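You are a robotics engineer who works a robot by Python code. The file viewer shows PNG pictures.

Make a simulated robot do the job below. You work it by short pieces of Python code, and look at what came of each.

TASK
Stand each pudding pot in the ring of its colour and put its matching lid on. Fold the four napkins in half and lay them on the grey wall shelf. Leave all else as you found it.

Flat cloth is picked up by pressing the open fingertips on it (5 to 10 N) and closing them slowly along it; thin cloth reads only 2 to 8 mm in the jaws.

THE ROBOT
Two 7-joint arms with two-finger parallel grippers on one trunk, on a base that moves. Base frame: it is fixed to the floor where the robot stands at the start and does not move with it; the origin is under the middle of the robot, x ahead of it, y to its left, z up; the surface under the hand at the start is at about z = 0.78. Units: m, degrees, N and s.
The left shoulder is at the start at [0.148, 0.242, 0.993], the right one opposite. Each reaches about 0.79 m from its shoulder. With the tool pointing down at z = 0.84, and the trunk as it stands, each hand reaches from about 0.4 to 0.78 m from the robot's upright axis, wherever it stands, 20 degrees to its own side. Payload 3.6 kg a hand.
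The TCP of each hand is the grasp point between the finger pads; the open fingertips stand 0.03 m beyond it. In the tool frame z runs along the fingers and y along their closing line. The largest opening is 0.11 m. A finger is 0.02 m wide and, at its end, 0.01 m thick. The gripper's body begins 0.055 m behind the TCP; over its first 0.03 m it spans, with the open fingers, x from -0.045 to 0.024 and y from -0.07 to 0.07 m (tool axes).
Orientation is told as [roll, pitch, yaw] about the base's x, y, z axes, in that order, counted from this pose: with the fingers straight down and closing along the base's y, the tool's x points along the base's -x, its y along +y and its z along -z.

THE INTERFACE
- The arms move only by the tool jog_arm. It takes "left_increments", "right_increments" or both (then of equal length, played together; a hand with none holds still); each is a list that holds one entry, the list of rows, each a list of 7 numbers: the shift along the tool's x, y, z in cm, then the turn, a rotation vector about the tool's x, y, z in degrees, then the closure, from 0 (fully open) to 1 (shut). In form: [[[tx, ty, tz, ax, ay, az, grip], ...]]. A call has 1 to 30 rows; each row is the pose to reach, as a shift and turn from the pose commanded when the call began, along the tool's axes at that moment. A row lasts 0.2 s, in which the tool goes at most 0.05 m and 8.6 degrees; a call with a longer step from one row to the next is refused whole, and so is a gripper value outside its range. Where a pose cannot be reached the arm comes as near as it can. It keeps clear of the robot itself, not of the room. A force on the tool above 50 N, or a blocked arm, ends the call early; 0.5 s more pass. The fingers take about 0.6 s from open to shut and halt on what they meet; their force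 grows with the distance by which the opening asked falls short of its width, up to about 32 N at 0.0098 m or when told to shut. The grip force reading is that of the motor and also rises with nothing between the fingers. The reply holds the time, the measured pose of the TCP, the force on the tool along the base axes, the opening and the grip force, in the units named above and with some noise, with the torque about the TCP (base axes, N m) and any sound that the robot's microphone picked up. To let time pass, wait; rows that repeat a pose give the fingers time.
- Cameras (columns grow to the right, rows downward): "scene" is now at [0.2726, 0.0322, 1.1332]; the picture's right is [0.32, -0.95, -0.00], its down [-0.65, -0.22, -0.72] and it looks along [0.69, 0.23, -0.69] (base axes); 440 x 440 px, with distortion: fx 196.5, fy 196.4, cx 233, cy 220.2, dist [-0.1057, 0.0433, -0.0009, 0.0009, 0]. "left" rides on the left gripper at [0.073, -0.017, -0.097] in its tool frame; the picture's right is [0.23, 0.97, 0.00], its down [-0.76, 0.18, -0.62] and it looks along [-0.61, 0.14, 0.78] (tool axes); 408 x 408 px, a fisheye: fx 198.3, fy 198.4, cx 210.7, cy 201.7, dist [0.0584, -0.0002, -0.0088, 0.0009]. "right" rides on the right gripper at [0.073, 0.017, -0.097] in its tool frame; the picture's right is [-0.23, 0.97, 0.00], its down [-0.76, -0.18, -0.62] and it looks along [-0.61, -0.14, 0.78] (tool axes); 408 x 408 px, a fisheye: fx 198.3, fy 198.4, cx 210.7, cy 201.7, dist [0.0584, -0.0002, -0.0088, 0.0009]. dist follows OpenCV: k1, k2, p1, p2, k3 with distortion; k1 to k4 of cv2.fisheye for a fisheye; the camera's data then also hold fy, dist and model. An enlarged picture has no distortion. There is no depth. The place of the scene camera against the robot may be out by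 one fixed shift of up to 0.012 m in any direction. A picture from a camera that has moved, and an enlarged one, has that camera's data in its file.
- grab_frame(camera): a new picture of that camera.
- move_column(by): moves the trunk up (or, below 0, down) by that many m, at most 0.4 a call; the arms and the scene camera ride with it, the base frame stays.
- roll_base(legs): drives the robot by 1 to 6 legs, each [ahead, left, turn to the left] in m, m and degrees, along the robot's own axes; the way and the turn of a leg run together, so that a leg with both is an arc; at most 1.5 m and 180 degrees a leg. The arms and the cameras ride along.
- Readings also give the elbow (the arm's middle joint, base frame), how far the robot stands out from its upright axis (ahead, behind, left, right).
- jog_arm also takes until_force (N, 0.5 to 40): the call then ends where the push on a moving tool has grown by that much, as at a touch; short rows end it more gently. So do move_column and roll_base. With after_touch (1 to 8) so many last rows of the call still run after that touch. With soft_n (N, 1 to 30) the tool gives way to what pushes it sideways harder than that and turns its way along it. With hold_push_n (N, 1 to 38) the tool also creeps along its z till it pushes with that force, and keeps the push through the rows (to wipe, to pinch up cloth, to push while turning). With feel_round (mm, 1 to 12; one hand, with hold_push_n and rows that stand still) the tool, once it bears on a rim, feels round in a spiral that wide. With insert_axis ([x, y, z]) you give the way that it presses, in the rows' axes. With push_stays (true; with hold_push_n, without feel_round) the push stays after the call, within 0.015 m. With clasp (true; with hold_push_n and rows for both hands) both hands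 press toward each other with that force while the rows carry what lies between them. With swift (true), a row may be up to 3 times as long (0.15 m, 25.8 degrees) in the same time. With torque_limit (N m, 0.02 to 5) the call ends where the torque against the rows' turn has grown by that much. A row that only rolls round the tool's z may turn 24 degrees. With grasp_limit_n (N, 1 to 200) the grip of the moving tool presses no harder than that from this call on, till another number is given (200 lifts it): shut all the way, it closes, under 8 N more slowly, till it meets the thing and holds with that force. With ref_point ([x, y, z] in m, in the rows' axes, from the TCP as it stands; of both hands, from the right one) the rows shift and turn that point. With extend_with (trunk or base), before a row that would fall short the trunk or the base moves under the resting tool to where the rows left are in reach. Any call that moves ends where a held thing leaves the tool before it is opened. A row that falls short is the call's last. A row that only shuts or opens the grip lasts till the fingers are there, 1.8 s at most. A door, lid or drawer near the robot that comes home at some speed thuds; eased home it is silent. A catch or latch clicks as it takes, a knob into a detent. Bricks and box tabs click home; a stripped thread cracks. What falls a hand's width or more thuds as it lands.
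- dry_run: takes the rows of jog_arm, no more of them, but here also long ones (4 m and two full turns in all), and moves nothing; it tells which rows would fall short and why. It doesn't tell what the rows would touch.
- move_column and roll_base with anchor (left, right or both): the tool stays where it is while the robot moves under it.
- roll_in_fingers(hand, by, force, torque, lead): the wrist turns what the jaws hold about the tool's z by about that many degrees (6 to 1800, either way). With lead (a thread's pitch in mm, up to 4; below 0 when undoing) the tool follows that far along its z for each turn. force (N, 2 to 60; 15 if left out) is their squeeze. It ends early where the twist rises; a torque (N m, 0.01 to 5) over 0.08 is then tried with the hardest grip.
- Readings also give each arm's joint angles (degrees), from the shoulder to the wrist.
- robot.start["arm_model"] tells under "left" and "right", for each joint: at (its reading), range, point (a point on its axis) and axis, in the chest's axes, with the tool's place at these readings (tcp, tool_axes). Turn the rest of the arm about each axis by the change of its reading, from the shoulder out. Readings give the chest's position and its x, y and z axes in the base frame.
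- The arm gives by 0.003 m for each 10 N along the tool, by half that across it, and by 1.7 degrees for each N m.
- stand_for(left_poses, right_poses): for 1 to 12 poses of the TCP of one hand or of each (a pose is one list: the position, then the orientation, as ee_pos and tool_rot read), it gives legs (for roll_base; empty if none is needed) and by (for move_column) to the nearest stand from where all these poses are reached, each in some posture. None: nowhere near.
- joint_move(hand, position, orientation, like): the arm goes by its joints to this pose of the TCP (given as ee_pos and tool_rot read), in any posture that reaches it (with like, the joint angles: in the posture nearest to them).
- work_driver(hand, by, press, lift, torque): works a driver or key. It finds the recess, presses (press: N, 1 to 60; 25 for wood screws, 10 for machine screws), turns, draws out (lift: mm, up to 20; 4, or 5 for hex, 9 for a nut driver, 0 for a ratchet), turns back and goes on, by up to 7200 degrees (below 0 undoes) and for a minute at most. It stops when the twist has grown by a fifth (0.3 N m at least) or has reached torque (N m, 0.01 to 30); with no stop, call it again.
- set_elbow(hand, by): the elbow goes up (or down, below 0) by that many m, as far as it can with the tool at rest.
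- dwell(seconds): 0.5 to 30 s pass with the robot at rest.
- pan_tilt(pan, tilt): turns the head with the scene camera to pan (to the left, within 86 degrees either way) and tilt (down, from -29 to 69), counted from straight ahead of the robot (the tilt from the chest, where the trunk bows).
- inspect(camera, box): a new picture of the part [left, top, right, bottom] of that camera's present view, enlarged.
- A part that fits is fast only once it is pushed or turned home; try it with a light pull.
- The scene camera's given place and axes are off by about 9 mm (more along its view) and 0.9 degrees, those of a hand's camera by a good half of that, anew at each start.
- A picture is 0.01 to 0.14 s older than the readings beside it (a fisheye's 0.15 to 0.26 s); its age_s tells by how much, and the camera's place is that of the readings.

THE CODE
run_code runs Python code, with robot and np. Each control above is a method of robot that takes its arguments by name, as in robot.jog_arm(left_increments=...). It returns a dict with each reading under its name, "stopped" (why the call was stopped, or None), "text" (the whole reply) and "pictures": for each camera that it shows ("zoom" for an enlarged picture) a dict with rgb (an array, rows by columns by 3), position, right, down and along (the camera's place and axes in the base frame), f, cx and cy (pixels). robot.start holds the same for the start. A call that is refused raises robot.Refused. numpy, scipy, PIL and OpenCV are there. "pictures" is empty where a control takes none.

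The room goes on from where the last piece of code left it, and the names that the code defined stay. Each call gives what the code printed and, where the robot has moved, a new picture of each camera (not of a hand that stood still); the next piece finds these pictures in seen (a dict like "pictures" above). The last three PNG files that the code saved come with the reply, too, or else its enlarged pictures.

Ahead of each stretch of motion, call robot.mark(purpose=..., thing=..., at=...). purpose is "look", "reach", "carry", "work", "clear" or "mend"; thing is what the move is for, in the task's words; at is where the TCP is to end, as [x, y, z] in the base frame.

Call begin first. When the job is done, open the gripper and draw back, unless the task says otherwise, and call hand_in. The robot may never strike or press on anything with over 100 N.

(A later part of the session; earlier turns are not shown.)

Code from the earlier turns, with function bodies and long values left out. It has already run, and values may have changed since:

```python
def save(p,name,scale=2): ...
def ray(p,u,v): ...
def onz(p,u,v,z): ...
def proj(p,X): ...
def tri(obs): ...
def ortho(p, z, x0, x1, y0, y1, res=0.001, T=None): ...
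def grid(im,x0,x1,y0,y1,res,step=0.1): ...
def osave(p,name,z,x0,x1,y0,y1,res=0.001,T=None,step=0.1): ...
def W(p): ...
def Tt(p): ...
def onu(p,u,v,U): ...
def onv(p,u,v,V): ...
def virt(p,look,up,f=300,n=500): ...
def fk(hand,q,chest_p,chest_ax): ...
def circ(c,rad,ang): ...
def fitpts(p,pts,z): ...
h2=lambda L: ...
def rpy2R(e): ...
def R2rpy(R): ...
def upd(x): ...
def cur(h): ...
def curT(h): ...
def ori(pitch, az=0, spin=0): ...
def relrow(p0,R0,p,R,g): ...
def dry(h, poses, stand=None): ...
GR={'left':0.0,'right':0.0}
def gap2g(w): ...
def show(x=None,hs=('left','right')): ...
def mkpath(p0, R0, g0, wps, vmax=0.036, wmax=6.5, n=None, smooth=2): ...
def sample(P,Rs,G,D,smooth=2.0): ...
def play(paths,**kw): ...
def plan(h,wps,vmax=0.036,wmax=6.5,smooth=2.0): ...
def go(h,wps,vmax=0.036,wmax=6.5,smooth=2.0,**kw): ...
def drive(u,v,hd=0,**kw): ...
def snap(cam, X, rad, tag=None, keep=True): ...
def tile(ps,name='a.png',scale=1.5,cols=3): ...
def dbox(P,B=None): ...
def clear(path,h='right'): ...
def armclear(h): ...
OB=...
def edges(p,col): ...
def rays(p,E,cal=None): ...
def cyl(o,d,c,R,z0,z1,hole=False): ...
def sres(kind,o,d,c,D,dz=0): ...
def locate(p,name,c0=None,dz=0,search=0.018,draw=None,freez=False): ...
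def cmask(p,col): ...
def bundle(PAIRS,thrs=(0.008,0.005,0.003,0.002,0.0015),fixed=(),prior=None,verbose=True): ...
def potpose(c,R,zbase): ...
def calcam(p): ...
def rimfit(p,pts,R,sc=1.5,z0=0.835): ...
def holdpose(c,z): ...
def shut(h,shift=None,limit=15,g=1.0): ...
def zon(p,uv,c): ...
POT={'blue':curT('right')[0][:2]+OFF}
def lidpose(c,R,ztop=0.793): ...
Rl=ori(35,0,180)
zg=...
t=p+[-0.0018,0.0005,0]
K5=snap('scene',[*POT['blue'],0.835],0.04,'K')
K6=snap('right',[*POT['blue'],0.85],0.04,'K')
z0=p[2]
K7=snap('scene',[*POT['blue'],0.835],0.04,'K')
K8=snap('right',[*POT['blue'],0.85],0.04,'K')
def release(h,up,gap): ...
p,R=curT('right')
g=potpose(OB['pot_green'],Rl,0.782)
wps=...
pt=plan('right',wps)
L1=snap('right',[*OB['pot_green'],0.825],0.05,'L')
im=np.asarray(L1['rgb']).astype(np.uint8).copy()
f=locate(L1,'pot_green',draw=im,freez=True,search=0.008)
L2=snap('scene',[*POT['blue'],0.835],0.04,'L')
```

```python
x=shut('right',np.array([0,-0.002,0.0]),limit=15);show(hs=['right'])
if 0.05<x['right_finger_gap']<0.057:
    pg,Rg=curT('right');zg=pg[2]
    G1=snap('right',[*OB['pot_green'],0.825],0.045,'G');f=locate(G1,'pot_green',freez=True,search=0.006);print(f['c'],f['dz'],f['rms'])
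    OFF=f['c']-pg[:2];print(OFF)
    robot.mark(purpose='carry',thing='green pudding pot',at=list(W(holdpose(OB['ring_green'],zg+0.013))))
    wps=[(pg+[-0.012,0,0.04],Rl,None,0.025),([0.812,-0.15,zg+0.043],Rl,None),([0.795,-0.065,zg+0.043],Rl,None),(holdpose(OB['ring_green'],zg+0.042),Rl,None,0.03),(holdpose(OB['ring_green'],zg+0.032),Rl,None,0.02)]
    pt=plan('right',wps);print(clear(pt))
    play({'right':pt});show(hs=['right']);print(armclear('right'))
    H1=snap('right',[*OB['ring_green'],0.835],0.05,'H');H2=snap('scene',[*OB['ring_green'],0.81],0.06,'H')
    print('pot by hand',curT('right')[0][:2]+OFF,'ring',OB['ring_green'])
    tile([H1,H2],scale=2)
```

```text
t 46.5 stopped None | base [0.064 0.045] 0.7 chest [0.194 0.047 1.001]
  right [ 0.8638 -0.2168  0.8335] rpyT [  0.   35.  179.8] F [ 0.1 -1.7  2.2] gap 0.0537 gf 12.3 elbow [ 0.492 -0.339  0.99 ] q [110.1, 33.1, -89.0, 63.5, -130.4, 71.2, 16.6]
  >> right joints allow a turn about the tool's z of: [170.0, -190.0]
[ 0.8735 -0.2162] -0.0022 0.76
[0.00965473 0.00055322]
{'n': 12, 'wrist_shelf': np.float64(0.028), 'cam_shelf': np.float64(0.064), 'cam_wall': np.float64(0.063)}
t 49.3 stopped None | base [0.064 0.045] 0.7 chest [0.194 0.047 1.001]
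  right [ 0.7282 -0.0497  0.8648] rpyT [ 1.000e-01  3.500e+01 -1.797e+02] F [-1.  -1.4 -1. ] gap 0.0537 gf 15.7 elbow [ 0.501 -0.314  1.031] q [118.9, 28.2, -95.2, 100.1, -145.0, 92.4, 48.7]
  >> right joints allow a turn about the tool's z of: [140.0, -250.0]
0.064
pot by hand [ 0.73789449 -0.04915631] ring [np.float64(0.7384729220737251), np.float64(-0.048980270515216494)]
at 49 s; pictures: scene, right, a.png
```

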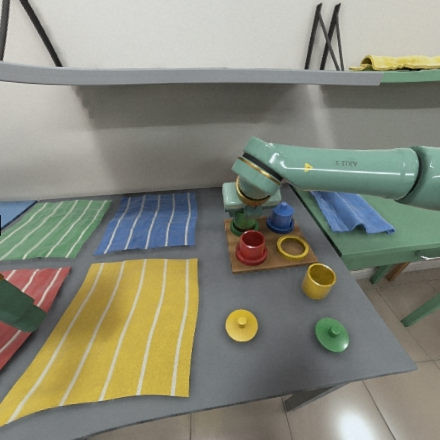

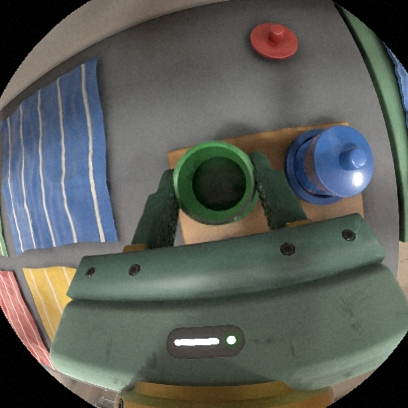

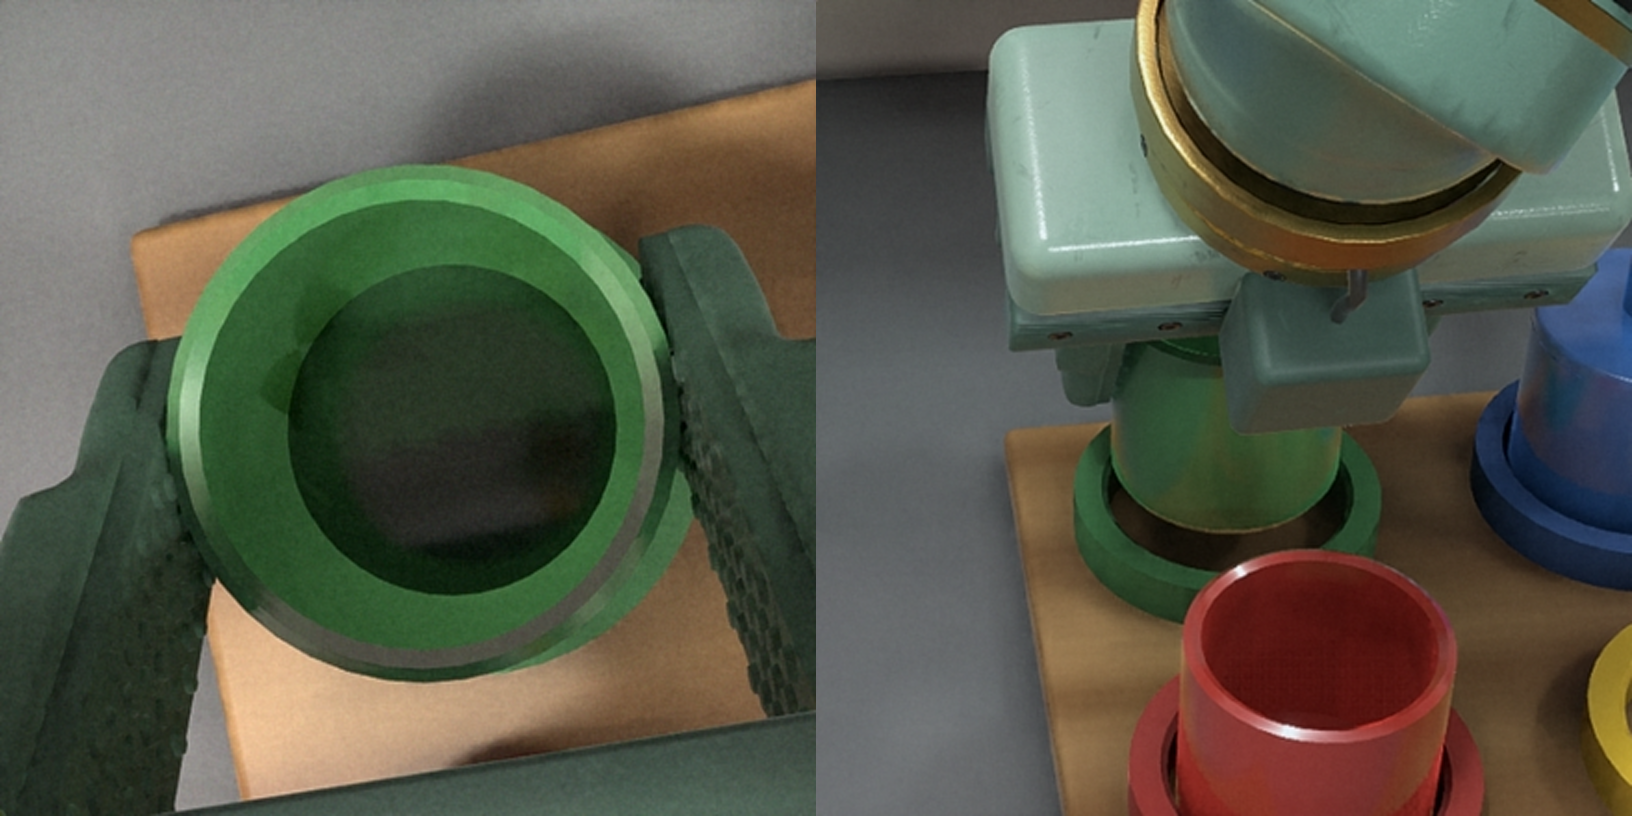

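```python
a=rimfit(H1,[(167,422),(680,422),(424,164),(424,682)],0.027,2,0.86);print(a)
d=np.array([0.738,-0.0495])-a[:2];print(d)
p,R=curT('right');t=p+[d[0],d[1],0]
x=go('right',[(t+[0,0,-0.004],Rl,None,0.004),(t+[0,0,-0.025],Rl,None,0.005)],smooth=0.5,until_force=5);show(hs=['right'])
dzp=curT('right')[0][2]-zg;print('above pick height',dzp)
POT['green']=a[:2]+curT('right')[0][:2]-p[:2];print(POT)
if x['stopped'] and dzp<0.016:
    p,R=curT('right')
    robot.mark(purpose='clear',thing='green pudding pot',at=list(W(p+[0,0,0.04])))
    release('right',0,0.072)
    R40=ori(40,0,180);g=lidpose(OB['lid_red'],R40,0.791);print(g)
    robot.mark(purpose='reach',thing='red lid',at=list(W(g)))
    wps=[(p+[-0.004,0,0.04],ori(37,0,180),None,0.025),([0.80,-0.075,0.884],R40,gap2g(0.06)),(g+[-0.012,0.003,0.028],R40,gap2g(0.045)),(g+[0,0,0.002],R40,None,0.015)]
    print(dry('right',[w[:2] for w in wps])['text'])
    pt=plan('right',wps);print(clear(pt))
    play({'right':pt});show(hs=['right']);print(armclear('right'))
    I1=snap('right',[*OB['lid_red'],0.795],0.04,'I');im=np.asarray(I1['rgb']).astype(np.uint8).copy()
    f=locate(I1,'lid_red',draw=im,freez=True,search=0.008);print({k:v for k,v in f.items() if k!='E'},OB['lid_red'])
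    I3=snap('scene',[0.69,-0.05,0.815],0.075,'I')
    tile([im,I3],scale=2)
```

```text
[ 0.7371 -0.0488  0.8613]
[ 0.0009 -0.0007]
t 51.0 stopped stopped in row 6 (right hand): the force on the tool changed by as much as was asked; the commanded pose now lies on the row's line, as far along as the tool got | base [0.064 0.045] 0.7 chest [0.194 0.047 1.001]
  right [ 0.7294 -0.05    0.8464] rpyT [1.000e-01 3.500e+01 1.798e+02] F [-1.3 -1.3 -0.5] gap 0.0537 gf 16.0 elbow [ 0.503 -0.314  1.021] q [116.9, 28.0, -95.9, 99.8, -146.7, 91.3, 50.3]
  >> right joints allow a turn about the tool's z of: [130.0, -250.0]
  >> stopped in row 6 (right hand): the force on the tool changed by as much as was asked; the commanded pose now lies on the row's line, as far along as the tool got
above pick height 0.012900000000000023
{'blue': array([ 0.74014265, -0.14904436]), 'green': array([ 0.73827022, -0.04908389])}
[ 0.88017682 -0.1407      0.82240921]
every row is in reach
{'n': 11, 'wrist_shelf': np.float64(0.034), 'cam_shelf': np.float64(0.056), 'cam_wall': np.float64(0.057)}
t 54.1 stopped None | base [0.064 0.045] 0.7 chest [0.194 0.047 1.001]
  right [ 0.8812 -0.1403  0.8243] rpyT [   0.    40.1 -180. ] F [-1.1 -1.5 -0.1] gap 0.0445 gf 0.1 elbow [ 0.511 -0.292  0.98 ] q [108.3, 23.9, -89.5, 60.7, -137.9, 67.5, 27.3]
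  >> right joints allow a turn about the tool's z of: [160.0, -210.0]
0.087
{'c': array([ 0.8953, -0.1416]), 'dz': np.float64(-0.0053), 'n': 299, 'rms': 0.28} [np.float64(0.8948), np.float64(-0.1407)]
at 54 s; pictures: scene, right, a.png
```

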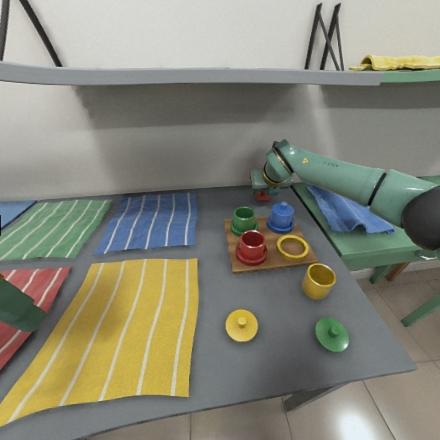

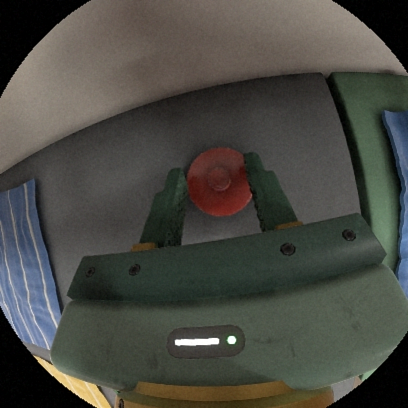

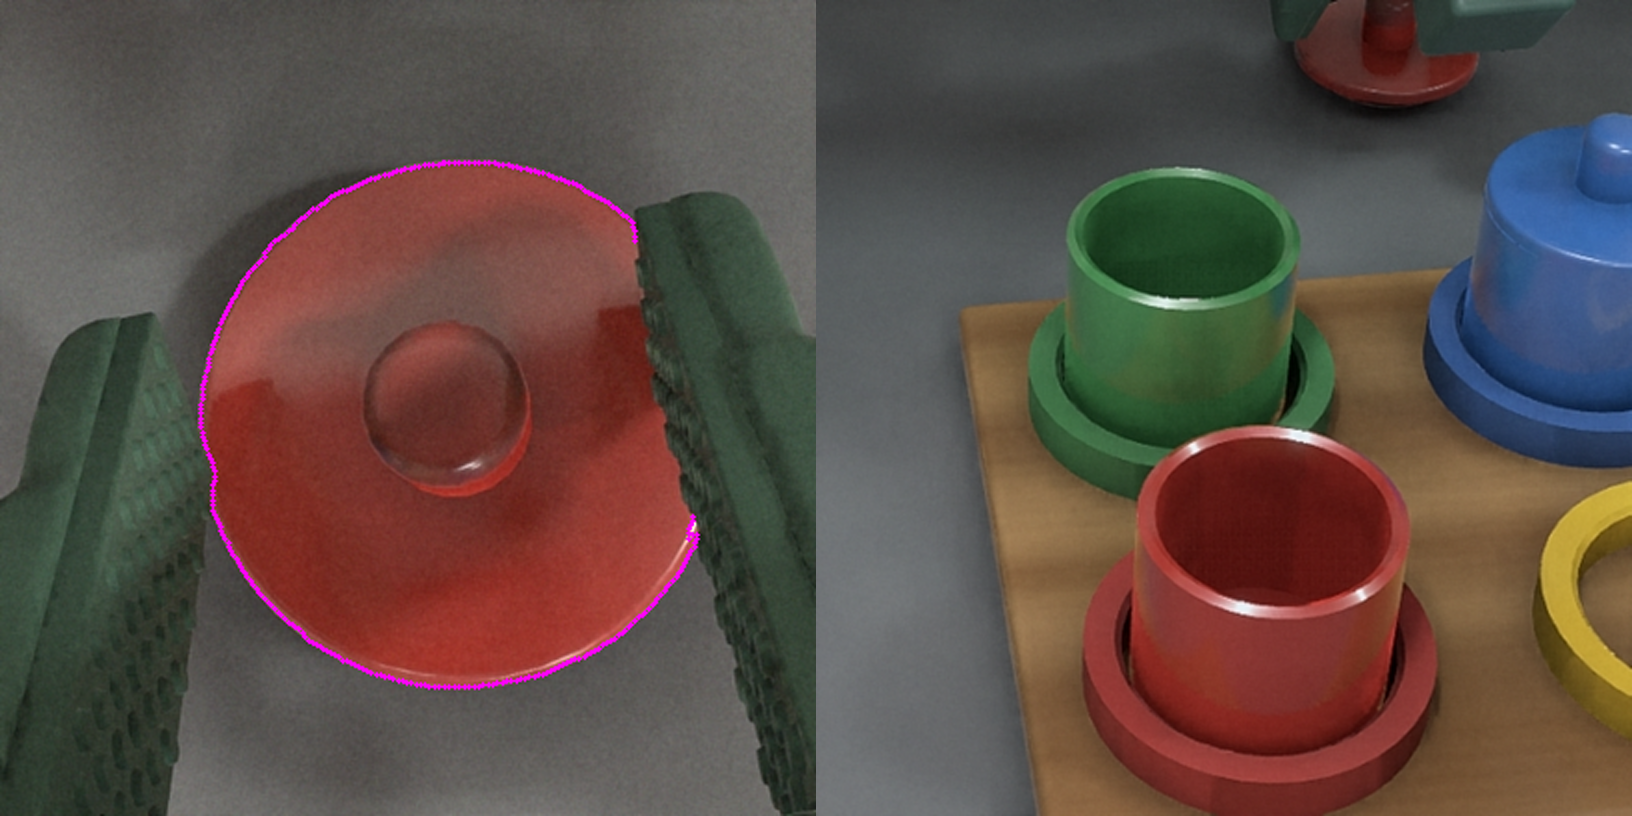

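```python
POT['red']=np.array([0.6465,-0.0505])
x=shut('right',np.array([-0.0003,-0.0026,-0.002]),limit=28);show(hs=['right'])
if 0.010<x['right_finger_gap']<0.02:
    pg,Rg=curT('right');zg=pg[2]
    J1=snap('right',[*OB['lid_red'],0.795],0.04,'J');f=locate(J1,'lid_red',freez=True,search=0.006);print(f['c'],f['dz'],f['rms'])
    OFF=f['c']-pg[:2];print(OFF)
    zs=zg+0.058
    robot.mark(purpose='carry',thing='red lid',at=list(W(holdpose(POT['red'],zs))))
    wps=[(pg+[-0.015,0.005,0.035],R40,None,0.025),([0.795,-0.08,zs+0.019],R40,None),([0.72,-0.055,zs+0.02],R40,None),(holdpose(POT['red'],zs+0.019),R40,None,0.03),(holdpose(POT['red'],zs+0.014),R40,None,0.01)]
    pt=plan('right',wps);print(clear(pt))
    if clear(pt)['wrist_shelf']>0.008:
        play({'right':pt});show(hs=['right']);print(armclear('right'))
        K1=snap('right',[*POT['red'],0.855],0.042,'K');K2=snap('scene',[*POT['red'],0.835],0.05,'K');K3=snap('right',[*OB['ring_yellow'],0.80],0.05,'K')
        f=locate(K3,'ring_yellow',search=0.006,freez=True);print('yellow ring',f['c'],f['dz'],np.round(f['c']-OB['ring_yellow'],4))
        print('lid by hand',curT('right')[0][:2]+OFF)
        tile([K1,K2],scale=2)
```

```text
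t 55.4 stopped None | base [0.064 0.045] 0.7 chest [0.193 0.047 1.001]
  right [ 0.8807 -0.1443  0.8247] rpyT [ -0.2  40.2 179.9] F [ 0.7 -1.5  5.3] gap 0.0146 gf 25.4 elbow [ 0.51  -0.295  0.98 ] q [108.2, 24.5, -89.3, 61.1, -137.8, 67.3, 27.2]
  >> right joints allow a turn about the tool's z of: [160.0, -210.0]
[ 0.8938 -0.143 ] -0.0024 0.35
[0.01311238 0.00126353]
{'n': 12, 'wrist_shelf': np.float64(0.021), 'cam_shelf': np.float64(0.039), 'cam_wall': np.float64(0.059)}
t 58.2 stopped None | base [0.064 0.045] 0.7 chest [0.194 0.047 1.001]
  right [ 0.633  -0.0509  0.8942] rpyT [   0.5   40.1 -179.4] F [-0.8 -1.3 -0.3] gap 0.0146 gf 25.8 elbow [ 0.484 -0.338  1.061] q [125.4, 33.0, -96.0, 124.2, -152.1, 104.7, 60.4]
  >> right joints allow a turn about the tool's z of: [120.0, -270.0]
0.135
yellow ring [ 0.6489 -0.1517] -0.001 [ 0.0001 -0.0001]
lid by hand [ 0.64610504 -0.04964252]
at 58 s; pictures: scene, right, a.png
```

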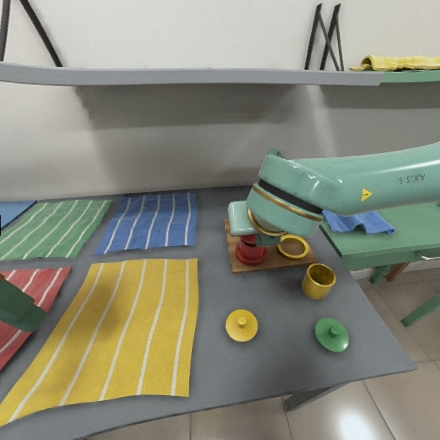

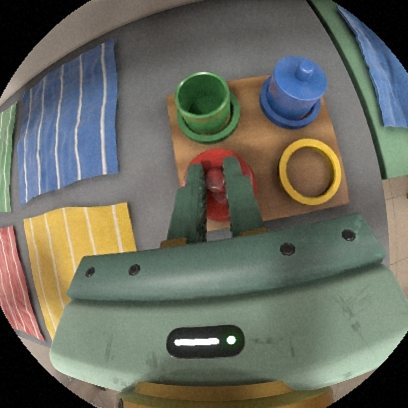

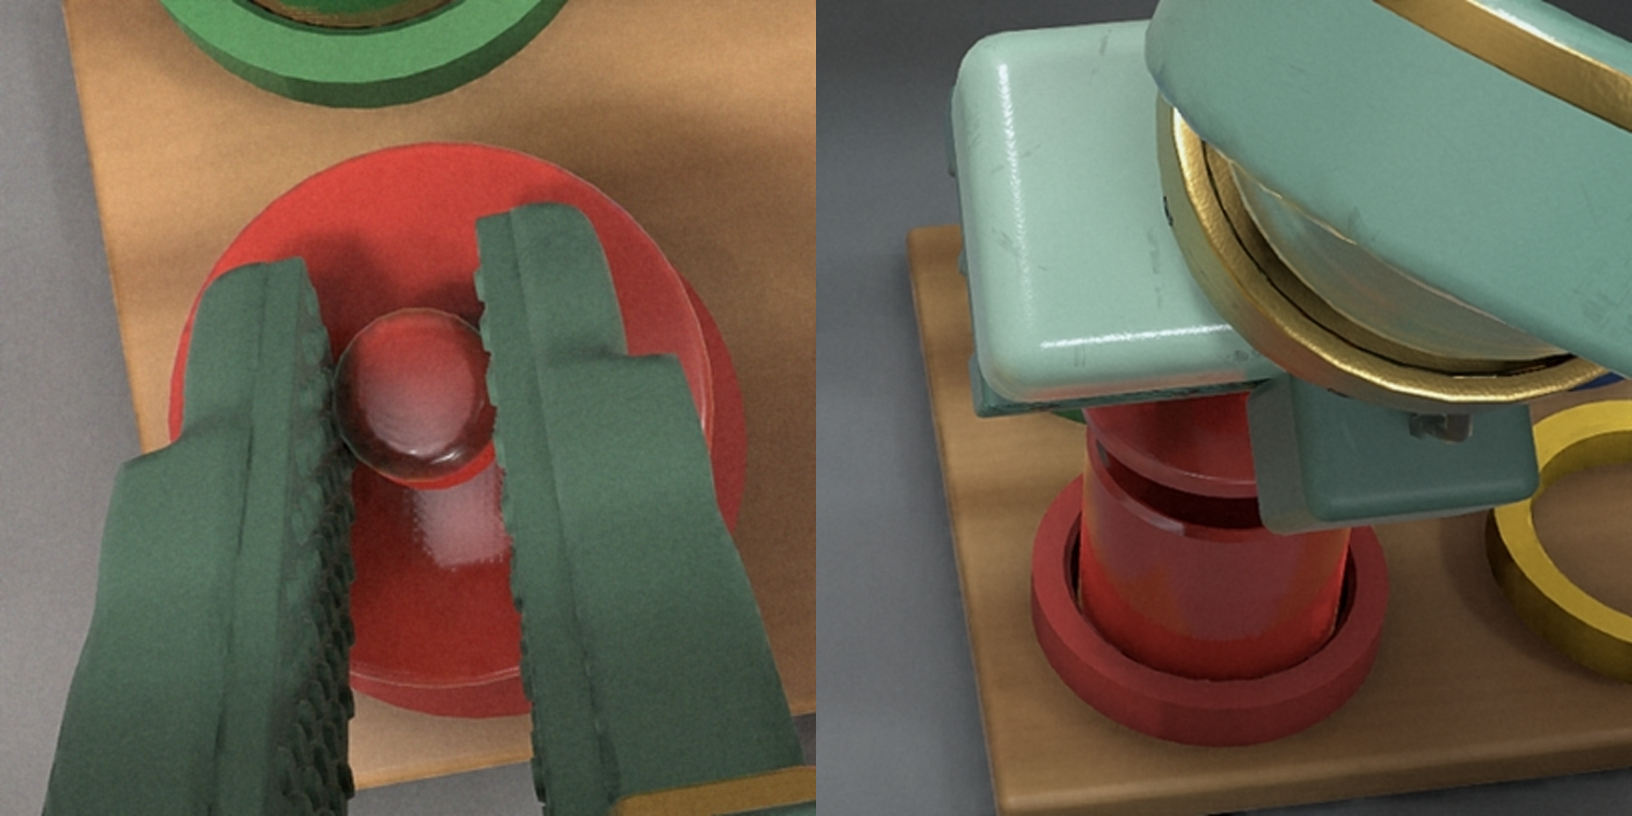

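```python
a=rimfit(K1,[(168,420),(445,143),(712,400),(445,688),(250,222),(640,222)],0.0282,2,0.855);print('lid',a)
print('ring',rimfit(K1,[(690,285),(735,370),(747,445),(738,520),(500,717),(400,710)],0.0372,2,0.80))
p,R=curT('right');d=POT['red']-a[:2];print(d);t=p+[d[0],d[1],0]
x=go('right',[(t+[0,0,-0.002],R40,None,0.003),(t+[0,0,-0.022],R40,None,0.004)],smooth=0.5,until_force=12);show(hs=['right'])
dzp=curT('right')[0][2]-zg;print('above pick height',dzp)
K5=snap('scene',[*POT['red'],0.835],0.045,'K');tile([K5],scale=2)
Rgl=ori(32,-70,180);g=lidpose(OB['lid_green'],Rgl,0.792)
wps=[(curT('right')[0]+[-0.005,0,0.025],R40,None,0.015),([0.55,-0.10,0.90],ori(35,-35,180),None),(g+[0.005,0.008,0.04],Rgl,gap2g(0.045)),(g+[0,0,0.002],Rgl,None,0.018)]
print(dry('right',[w[:2] for w in wps])['text'])
```

```text
lid [ 0.6461 -0.0502  0.8579]
ring [ 0.6468 -0.0506  0.8032]
[ 0.0004 -0.0003]
t 60.2 stopped stopped in row 7 (right hand): the force on the tool changed by as much as was asked; the commanded pose now lies on the row's line, as far along as the tool got | base [0.064 0.045] 0.7 chest [0.193 0.047 1.001]
  right [ 0.6339 -0.051   0.8812] rpyT [ -0.5  39.9 179.4] F [-1.2 -1.8  2.5] gap 0.0146 gf 25.9 elbow [ 0.486 -0.339  1.051] q [123.5, 33.1, -96.6, 124.3, -153.9, 104.0, 62.0]
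  >> right joints allow a turn about the tool's z of: [120.0, -280.0]
  >> stopped in row 7 (right hand): the force on the tool changed by as much as was asked; the commanded pose now lies on the row's line, as far along as the tool got
above pick height 0.056499999999999995
every row is in reach
at 60 s; pictures: scene, right, a.png
```

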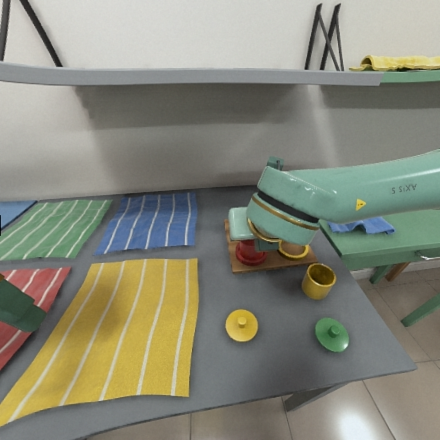

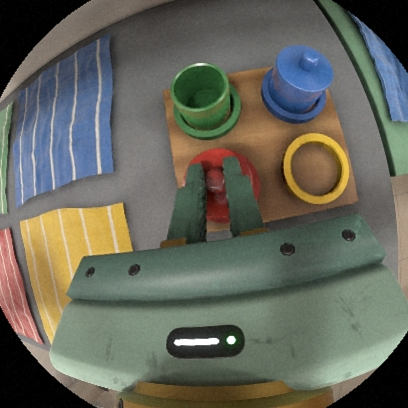

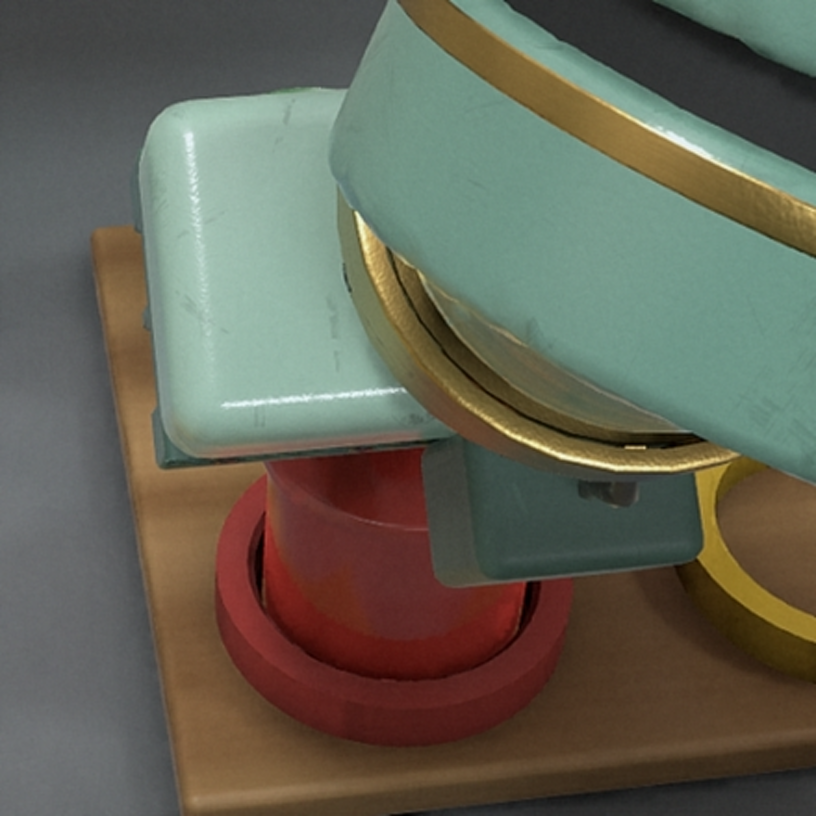

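```python
p,R=curT('right')
robot.mark(purpose='clear',thing='red lid',at=list(W(p+[0,0,0.025])))
release('right',0,0.04)
robot.mark(purpose='reach',thing='green lid',at=list(W(g)))
pt=plan('right',wps,wmax=7.5);print(clear(pt))
play({'right':pt});show(hs=['right'])
I1=snap('right',[*OB['lid_green'],0.795],0.04,'I');im=np.asarray(I1['rgb']).astype(np.uint8).copy()
f=locate(I1,'lid_green',draw=im,freez=True,search=0.008);print({k:v for k,v in f.items() if k!='E'},OB['lid_green'])
p,R=curT('right');print('in tool',R.T@(np.array([*f['c'],0.80])-p))
tile([im],scale=2)
```

```text
{'n': 16, 'wrist_shelf': np.float64(0.144), 'cam_shelf': np.float64(0.07), 'cam_wall': np.float64(0.304)}
t 64.4 stopped None | base [0.064 0.045] 0.7 chest [0.194 0.047 1.002]
  right [ 0.4465 -0.1458  0.827 ] rpyT [  0.2  32.  110.4] F [ 0.4 -0.9  2.2] gap 0.0456 gf 0.1 elbow [ 0.494 -0.319  1.062] q [126.1, 29.0, -105.0, 143.4, -137.7, 136.4, 131.3]
  >> right joints allow a turn about the tool's z of: [60.0, -320.0]
{'c': array([ 0.452, -0.155]), 'dz': np.float64(-0.0052), 'n': 505, 'rms': 0.57} [np.float64(0.4502498445886457), np.float64(-0.15528756267928093)]
in tool [-0.00536622 -0.002038    0.02847769]
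at 64 s; pictures: scene, right, a.png
```

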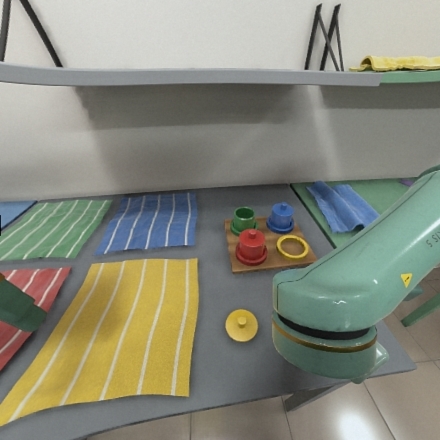

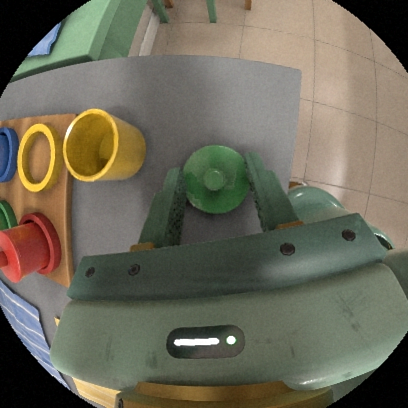

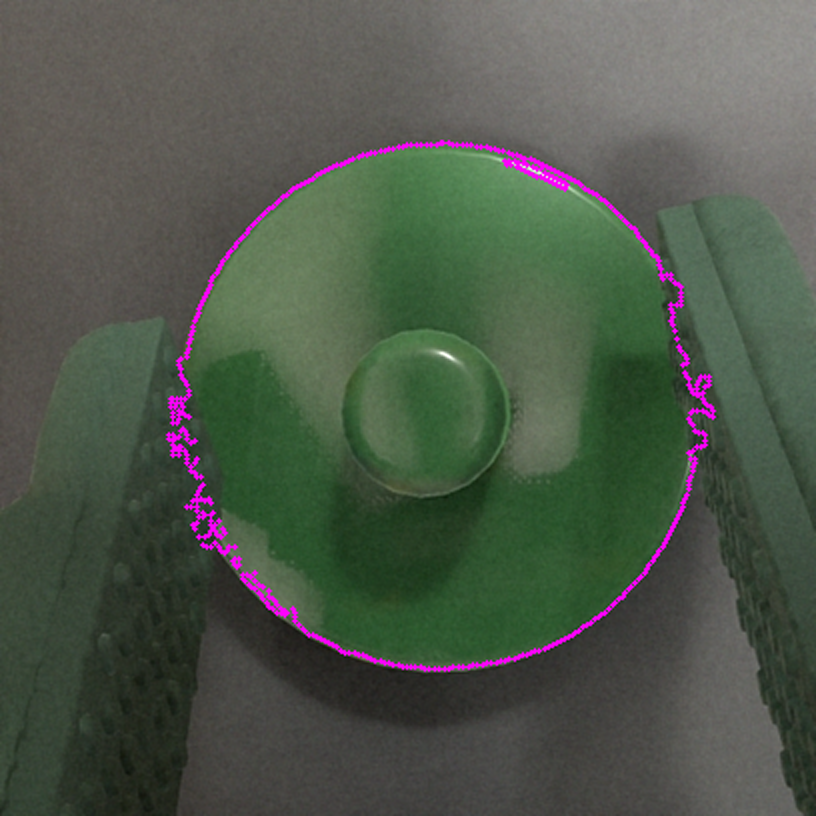

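```python
x=shut('right',None,limit=28);show(hs=['right'])
if 0.010<x['right_finger_gap']<0.02:
    pg,Rg=curT('right');zg=pg[2]
    J1=snap('right',[*OB['lid_green'],0.795],0.04,'J');f=locate(J1,'lid_green',freez=True,search=0.006);print(f['c'],f['dz'],f['rms'])
    R32=ori(32,0,180);loc=Rg.T@(np.array([*f['c'],0.79])-pg);OFF=(R32@loc)[:2];print(loc,OFF)
    zs=zg+0.056
    robot.mark(purpose='carry',thing='green lid',at=list(W(holdpose(POT['green'],zs))))
    wps=[(pg+[0.01,0,0.06],ori(32,-65,180),None,0.028),([0.56,-0.145,zs+0.024],ori(32,-30,180),None),([0.665,-0.115,zs+0.024],R32,None),(holdpose(POT['green'],zs+0.022),R32,None,0.028),(holdpose(POT['green'],zs+0.015),R32,None,0.01)]
    print(dry('right',[w[:2] for w in wps])['text'])
    pt=plan('right',wps,wmax=7.5);print(clear(pt))
    if clear(pt)['wrist_shelf']>0.008:
        play({'right':pt});show(hs=['right']);print(armclear('right'))
        K1=snap('right',[*POT['green'],0.855],0.042,'K');K2=snap('scene',[*POT['green'],0.835],0.05,'K')
        print('lid by hand',curT('right')[0][:2]+OFF,POT['green'])
        tile([K1,K2],scale=2)
```

```text
t 65.8 stopped None | base [0.064 0.045] 0.7 chest [0.194 0.047 1.002]
  right [ 0.4475 -0.1455  0.8277] rpyT [  0.4  32.  110.6] F [ 0.3 -0.9  2.2] gap 0.0139 gf 24.3 elbow [ 0.493 -0.319  1.063] q [126.1, 29.0, -104.9, 143.2, -137.5, 136.3, 130.9]
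  >> right joints allow a turn about the tool's z of: [60.0, -320.0]
[ 0.4518 -0.1552] -0.0033 0.5
[-0.0109631  -0.00090739  0.0375991 ] [0.01062725 0.00090739]
every row is in reach
{'n': 17, 'wrist_shelf': np.float64(0.03), 'cam_shelf': np.float64(0.034), 'cam_wall': np.float64(0.19)}
t 69.7 stopped None | base [0.064 0.045] 0.7 chest [0.194 0.047 1.002]
  right [ 0.727  -0.0513  0.8991] rpyT [1.000e-01 3.220e+01 1.799e+02] F [-0.9 -0.9 -0.4] gap 0.0143 gf 24.6 elbow [ 0.493 -0.308  1.078] q [128.8, 26.9, -101.5, 97.2, -131.8, 88.7, 48.3]
  >> right joints allow a turn about the tool's z of: [140.0, -230.0]
0.031
lid by hand [ 0.73760306 -0.05038405] [ 0.73827022 -0.04908389]
at 70 s; pictures: scene, right, a.png
```

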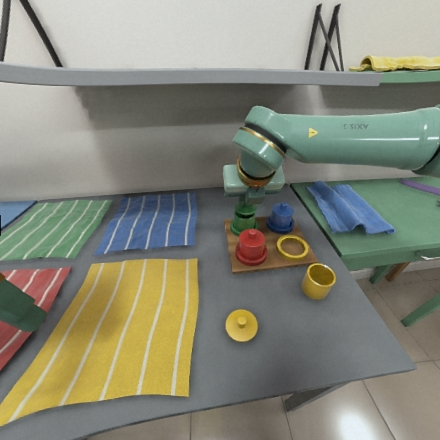

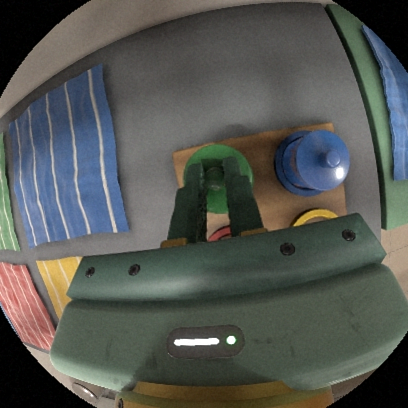

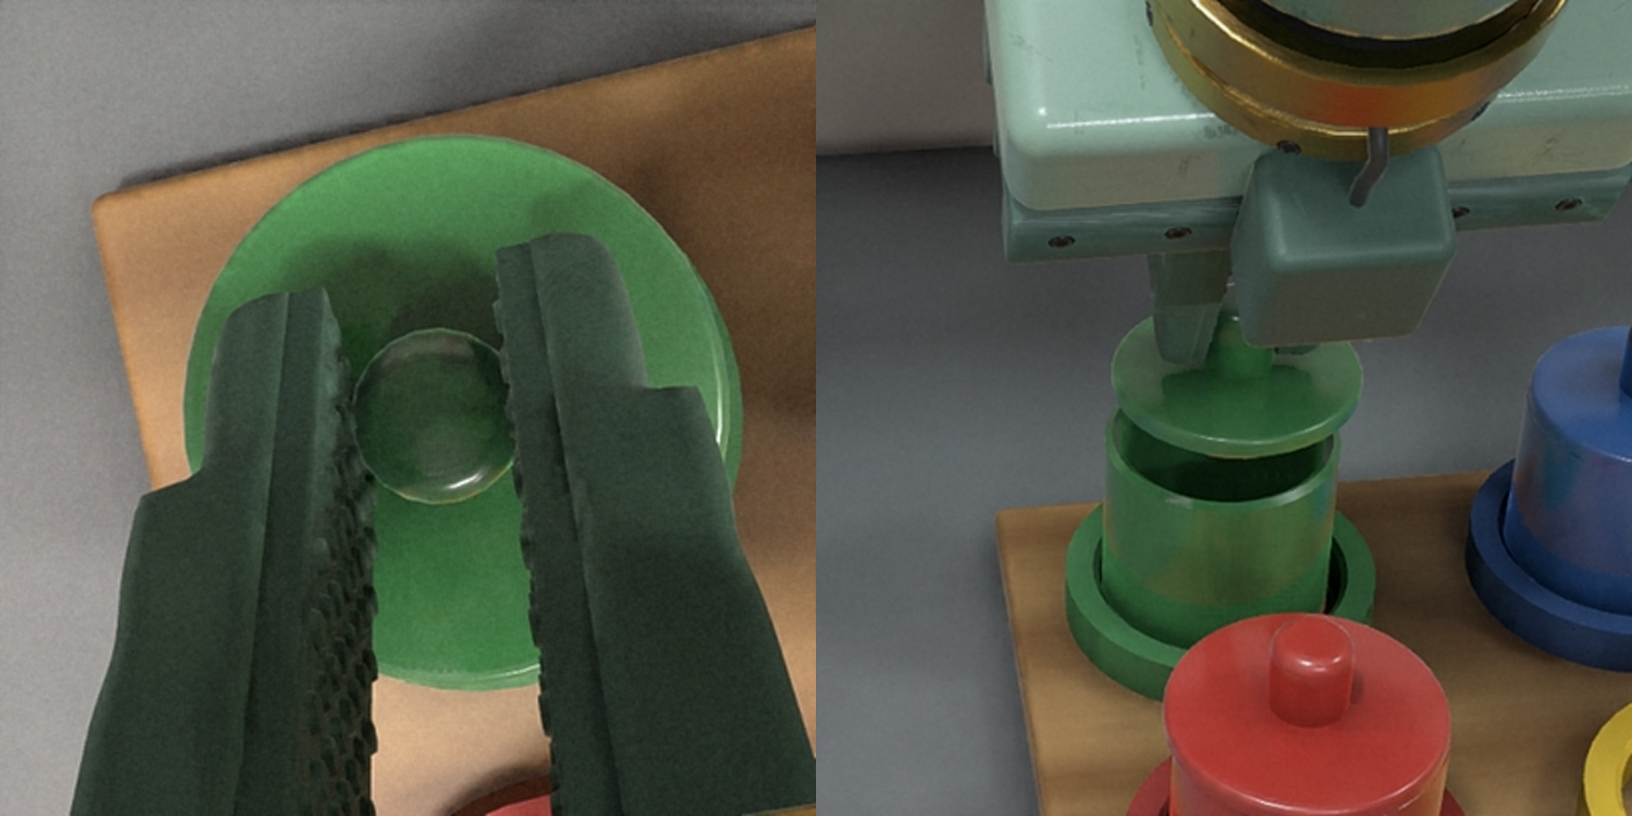

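```python
a=rimfit(K1,[(184,405),(455,134),(731,400),(455,680),(260,218),(650,218)],0.0282,2,0.855);print('lid',a)
def vmid(p,l,r_,U,sc=2):
    o,d=rays(p,np.array([l,r_],float)/sc);q=o+d*((U-o[0])/d[:,0])[:,None];return q.mean(0)
sv=vmid(K2,(1106-816,432),(1340-816,440),0.73)-vmid(K2,(1112-816,378),(1363-816,382),0.73);print('scene pot-lid',sv)
p,R=curT('right');d=np.array([POT['green'][0]-a[0],0.5*(POT['green'][1]-a[1]+sv[1])]);print(d);t=p+[d[0],d[1],0]
x=go('right',[(t+[0,0,-0.002],R32,None,0.003),(t+[0,0,-0.024],R32,None,0.004)],smooth=0.5,until_force=12);show(hs=['right'])
dzp=curT('right')[0][2]-zg;print('above pick height',dzp)
K5=snap('scene',[*POT['green'],0.835],0.045,'K');tile([K5],scale=2)
```

```text
lid [ 0.7387 -0.0502  0.8585]
scene pot-lid [ 0.          0.00261056 -0.01419199]
[-0.00042978  0.00186333]
t 71.8 stopped stopped in row 7 (right hand): the force on the tool changed by as much as was asked; the commanded pose now lies on the row's line, as far along as the tool got | base [0.064 0.045] 0.7 chest [0.193 0.047 1.002]
  right [ 0.7274 -0.0489  0.8839] rpyT [ -0.3  32.4 179.6] F [-1.1 -1.   2.2] gap 0.0143 gf 25.0 elbow [ 0.495 -0.307  1.073] q [127.7, 26.6, -102.9, 97.6, -132.6, 86.5, 50.9]
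  >> right joints allow a turn about the tool's z of: [140.0, -230.0]
  >> stopped in row 7 (right hand): the force on the tool changed by as much as was asked; the commanded pose now lies on the row's line, as far along as the tool got
above pick height 0.05620000000000003
at 72 s; pictures: scene, right, a.png
```

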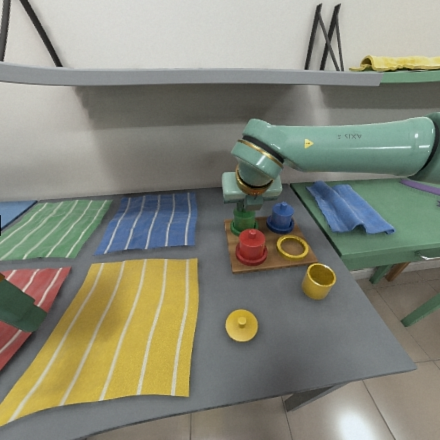

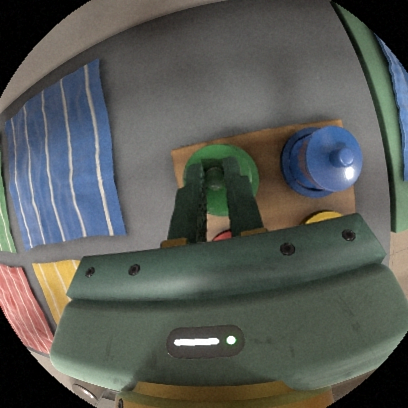

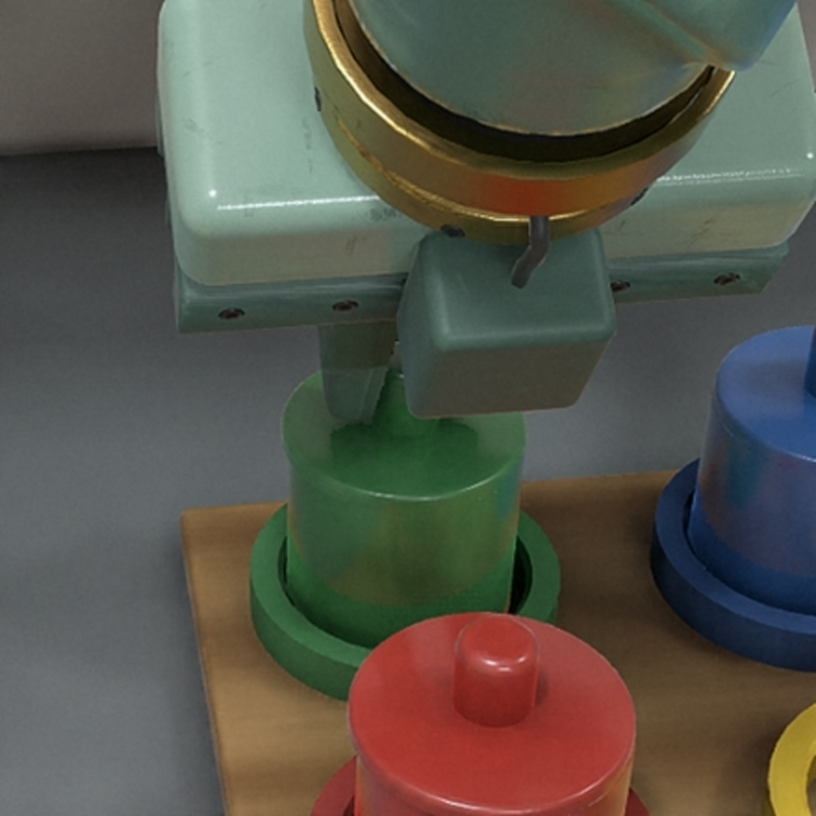

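```python
p,R=curT('right')
robot.mark(purpose='clear',thing='green lid',at=list(W(p+[0,0,0.025])))
release('right',0,0.04)
R18=ori(18,0,180);g=potpose(OB['pot_yellow'],R18,0.781)
robot.mark(purpose='reach',thing='yellow pudding pot',at=list(W(g)))
wps=[(p+[-0.008,0,0.028],R32,None,0.015),([0.64,-0.125,0.91],ori(25,0,180),gap2g(0.06)),(g+[0.004,0.002,0.05],R18,gap2g(0.074)),(g,R18,None,0.02)]
print(dry('right',[w[:2] for w in wps])['text'])
pt=plan('right',wps);print(clear(pt))
play({'right':pt});show(hs=['right'])
L1=snap('right',[*OB['pot_yellow'],0.825],0.05,'L');im=np.asarray(L1['rgb']).astype(np.uint8).copy()
f=locate(L1,'pot_yellow',draw=im,freez=True,search=0.008);print(f and {k:v for k,v in f.items() if k!='E'},OB['pot_yellow'])
p,R=curT('right');print('in tool',R.T@(np.array([*f['c'],0.82])-p))
tile([im],scale=2)
```

```text
every row is in reach
{'n': 13, 'wrist_shelf': np.float64(0.035), 'cam_shelf': np.float64(0.031), 'cam_wall': np.float64(0.191)}
t 75.3 stopped None | base [0.064 0.045] 0.7 chest [0.194 0.047 1.002]
  right [ 0.5388 -0.168   0.8345] rpyT [ 1.000e-01  1.840e+01 -1.797e+02] F [-0.3 -0.7  0.3] gap 0.0745 gf 0.1 elbow [ 0.397 -0.443  1.052] q [131.0, 57.9, -107.3, 138.7, -130.0, 94.7, 53.4]
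  >> right joints allow a turn about the tool's z of: [150.0, -240.0]
{'c': array([ 0.5457, -0.1668]), 'dz': np.float64(-0.0013), 'n': 259, 'rms': 0.28} [np.float64(0.5445176398273247), np.float64(-0.1672749452349353)]
in tool [ 0.00194931 -0.00115958  0.01592769]
at 75 s; pictures: scene, right, a.png
```

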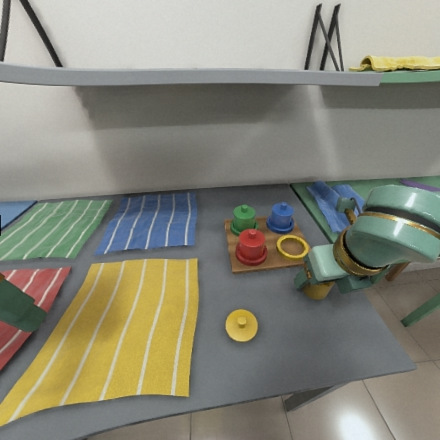

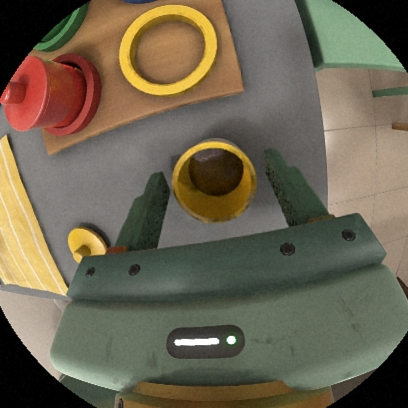

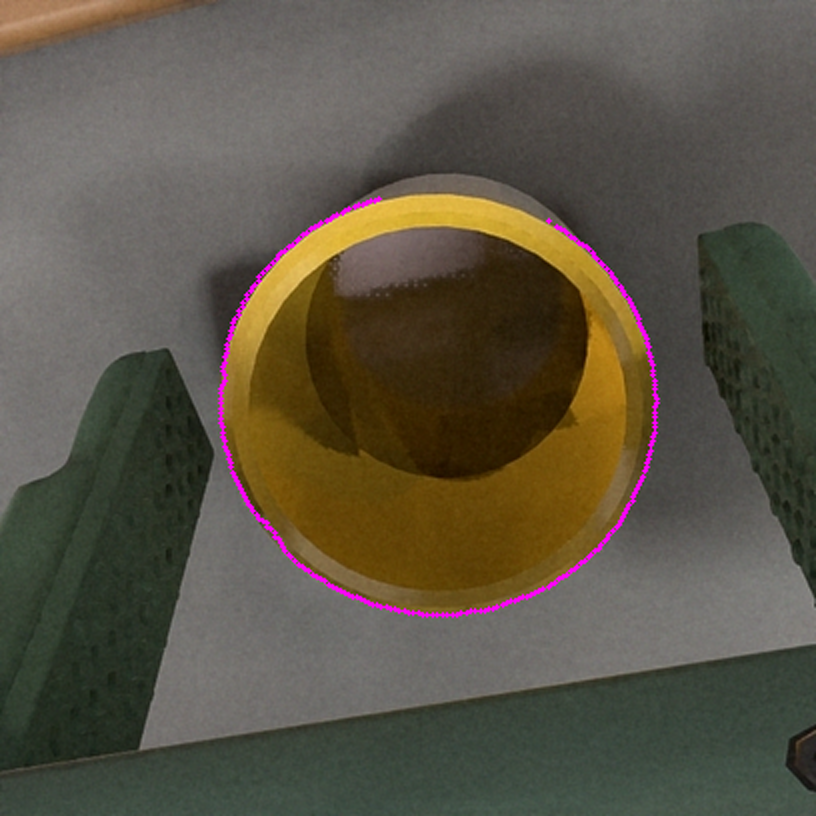

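```python
x=shut('right',None,limit=15);show(hs=['right'])
if 0.05<x['right_finger_gap']<0.057:
    pg,Rg=curT('right');zg=pg[2]
    G1=snap('right',[*OB['pot_yellow'],0.825],0.045,'G');f=locate(G1,'pot_yellow',freez=True,search=0.006);print(f['c'],f['dz'],f['rms'])
    OFF=f['c']-pg[:2];print(OFF)
    robot.mark(purpose='carry',thing='yellow pudding pot',at=list(W(holdpose(OB['ring_yellow'],zg+0.013))))
    wps=[(pg+[0.004,0,0.04],R18,None,0.025),(holdpose(OB['ring_yellow'],zg+0.042),R18,None,0.033),(holdpose(OB['ring_yellow'],zg+0.032),R18,None,0.02)]
    pt=plan('right',wps);print(clear(pt))
    play({'right':pt});show(hs=['right'])
    H1=snap('right',[*OB['ring_yellow'],0.835],0.052,'H');H2=snap('scene',[*OB['ring_yellow'],0.81],0.06,'H')
    print('pot by hand',curT('right')[0][:2]+OFF,'ring',OB['ring_yellow'])
    tile([H1,H2],scale=2)
```

```text
t 77.0 stopped None | base [0.064 0.045] 0.7 chest [0.194 0.047 1.002]
  right [ 0.5398 -0.1681  0.8344] rpyT [ 1.000e-01  1.810e+01 -1.797e+02] F [-0.5 -0.7  0.3] gap 0.0537 gf 12.8 elbow [ 0.397 -0.443  1.051] q [130.9, 57.8, -107.2, 138.3, -129.8, 94.7, 53.2]
  >> right joints allow a turn about the tool's z of: [150.0, -240.0]
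[ 0.5469 -0.1669] 0.0009 0.52
[0.00705982 0.00119365]
{'n': 8, 'wrist_shelf': np.float64(0.074), 'cam_shelf': np.float64(0.076), 'cam_wall': np.float64(0.243)}
t 79.0 stopped None | base [0.064 0.045] 0.7 chest [0.193 0.047 1.003]
  right [ 0.642  -0.1528  0.8658] rpyT [  0.   17.9 179.9] F [-0.8 -0.7 -0.7] gap 0.0537 gf 15.7 elbow [ 0.436 -0.402  1.068] q [130.7, 47.0, -104.8, 114.1, -122.0, 92.5, 40.5]
  >> right joints allow a turn about the tool's z of: [160.0, -220.0]
pot by hand [ 0.64906386 -0.15156388] ring [np.float64(0.6487840764905222), np.float64(-0.151578065654048)]
at 79 s; pictures: scene, right, a.png
```

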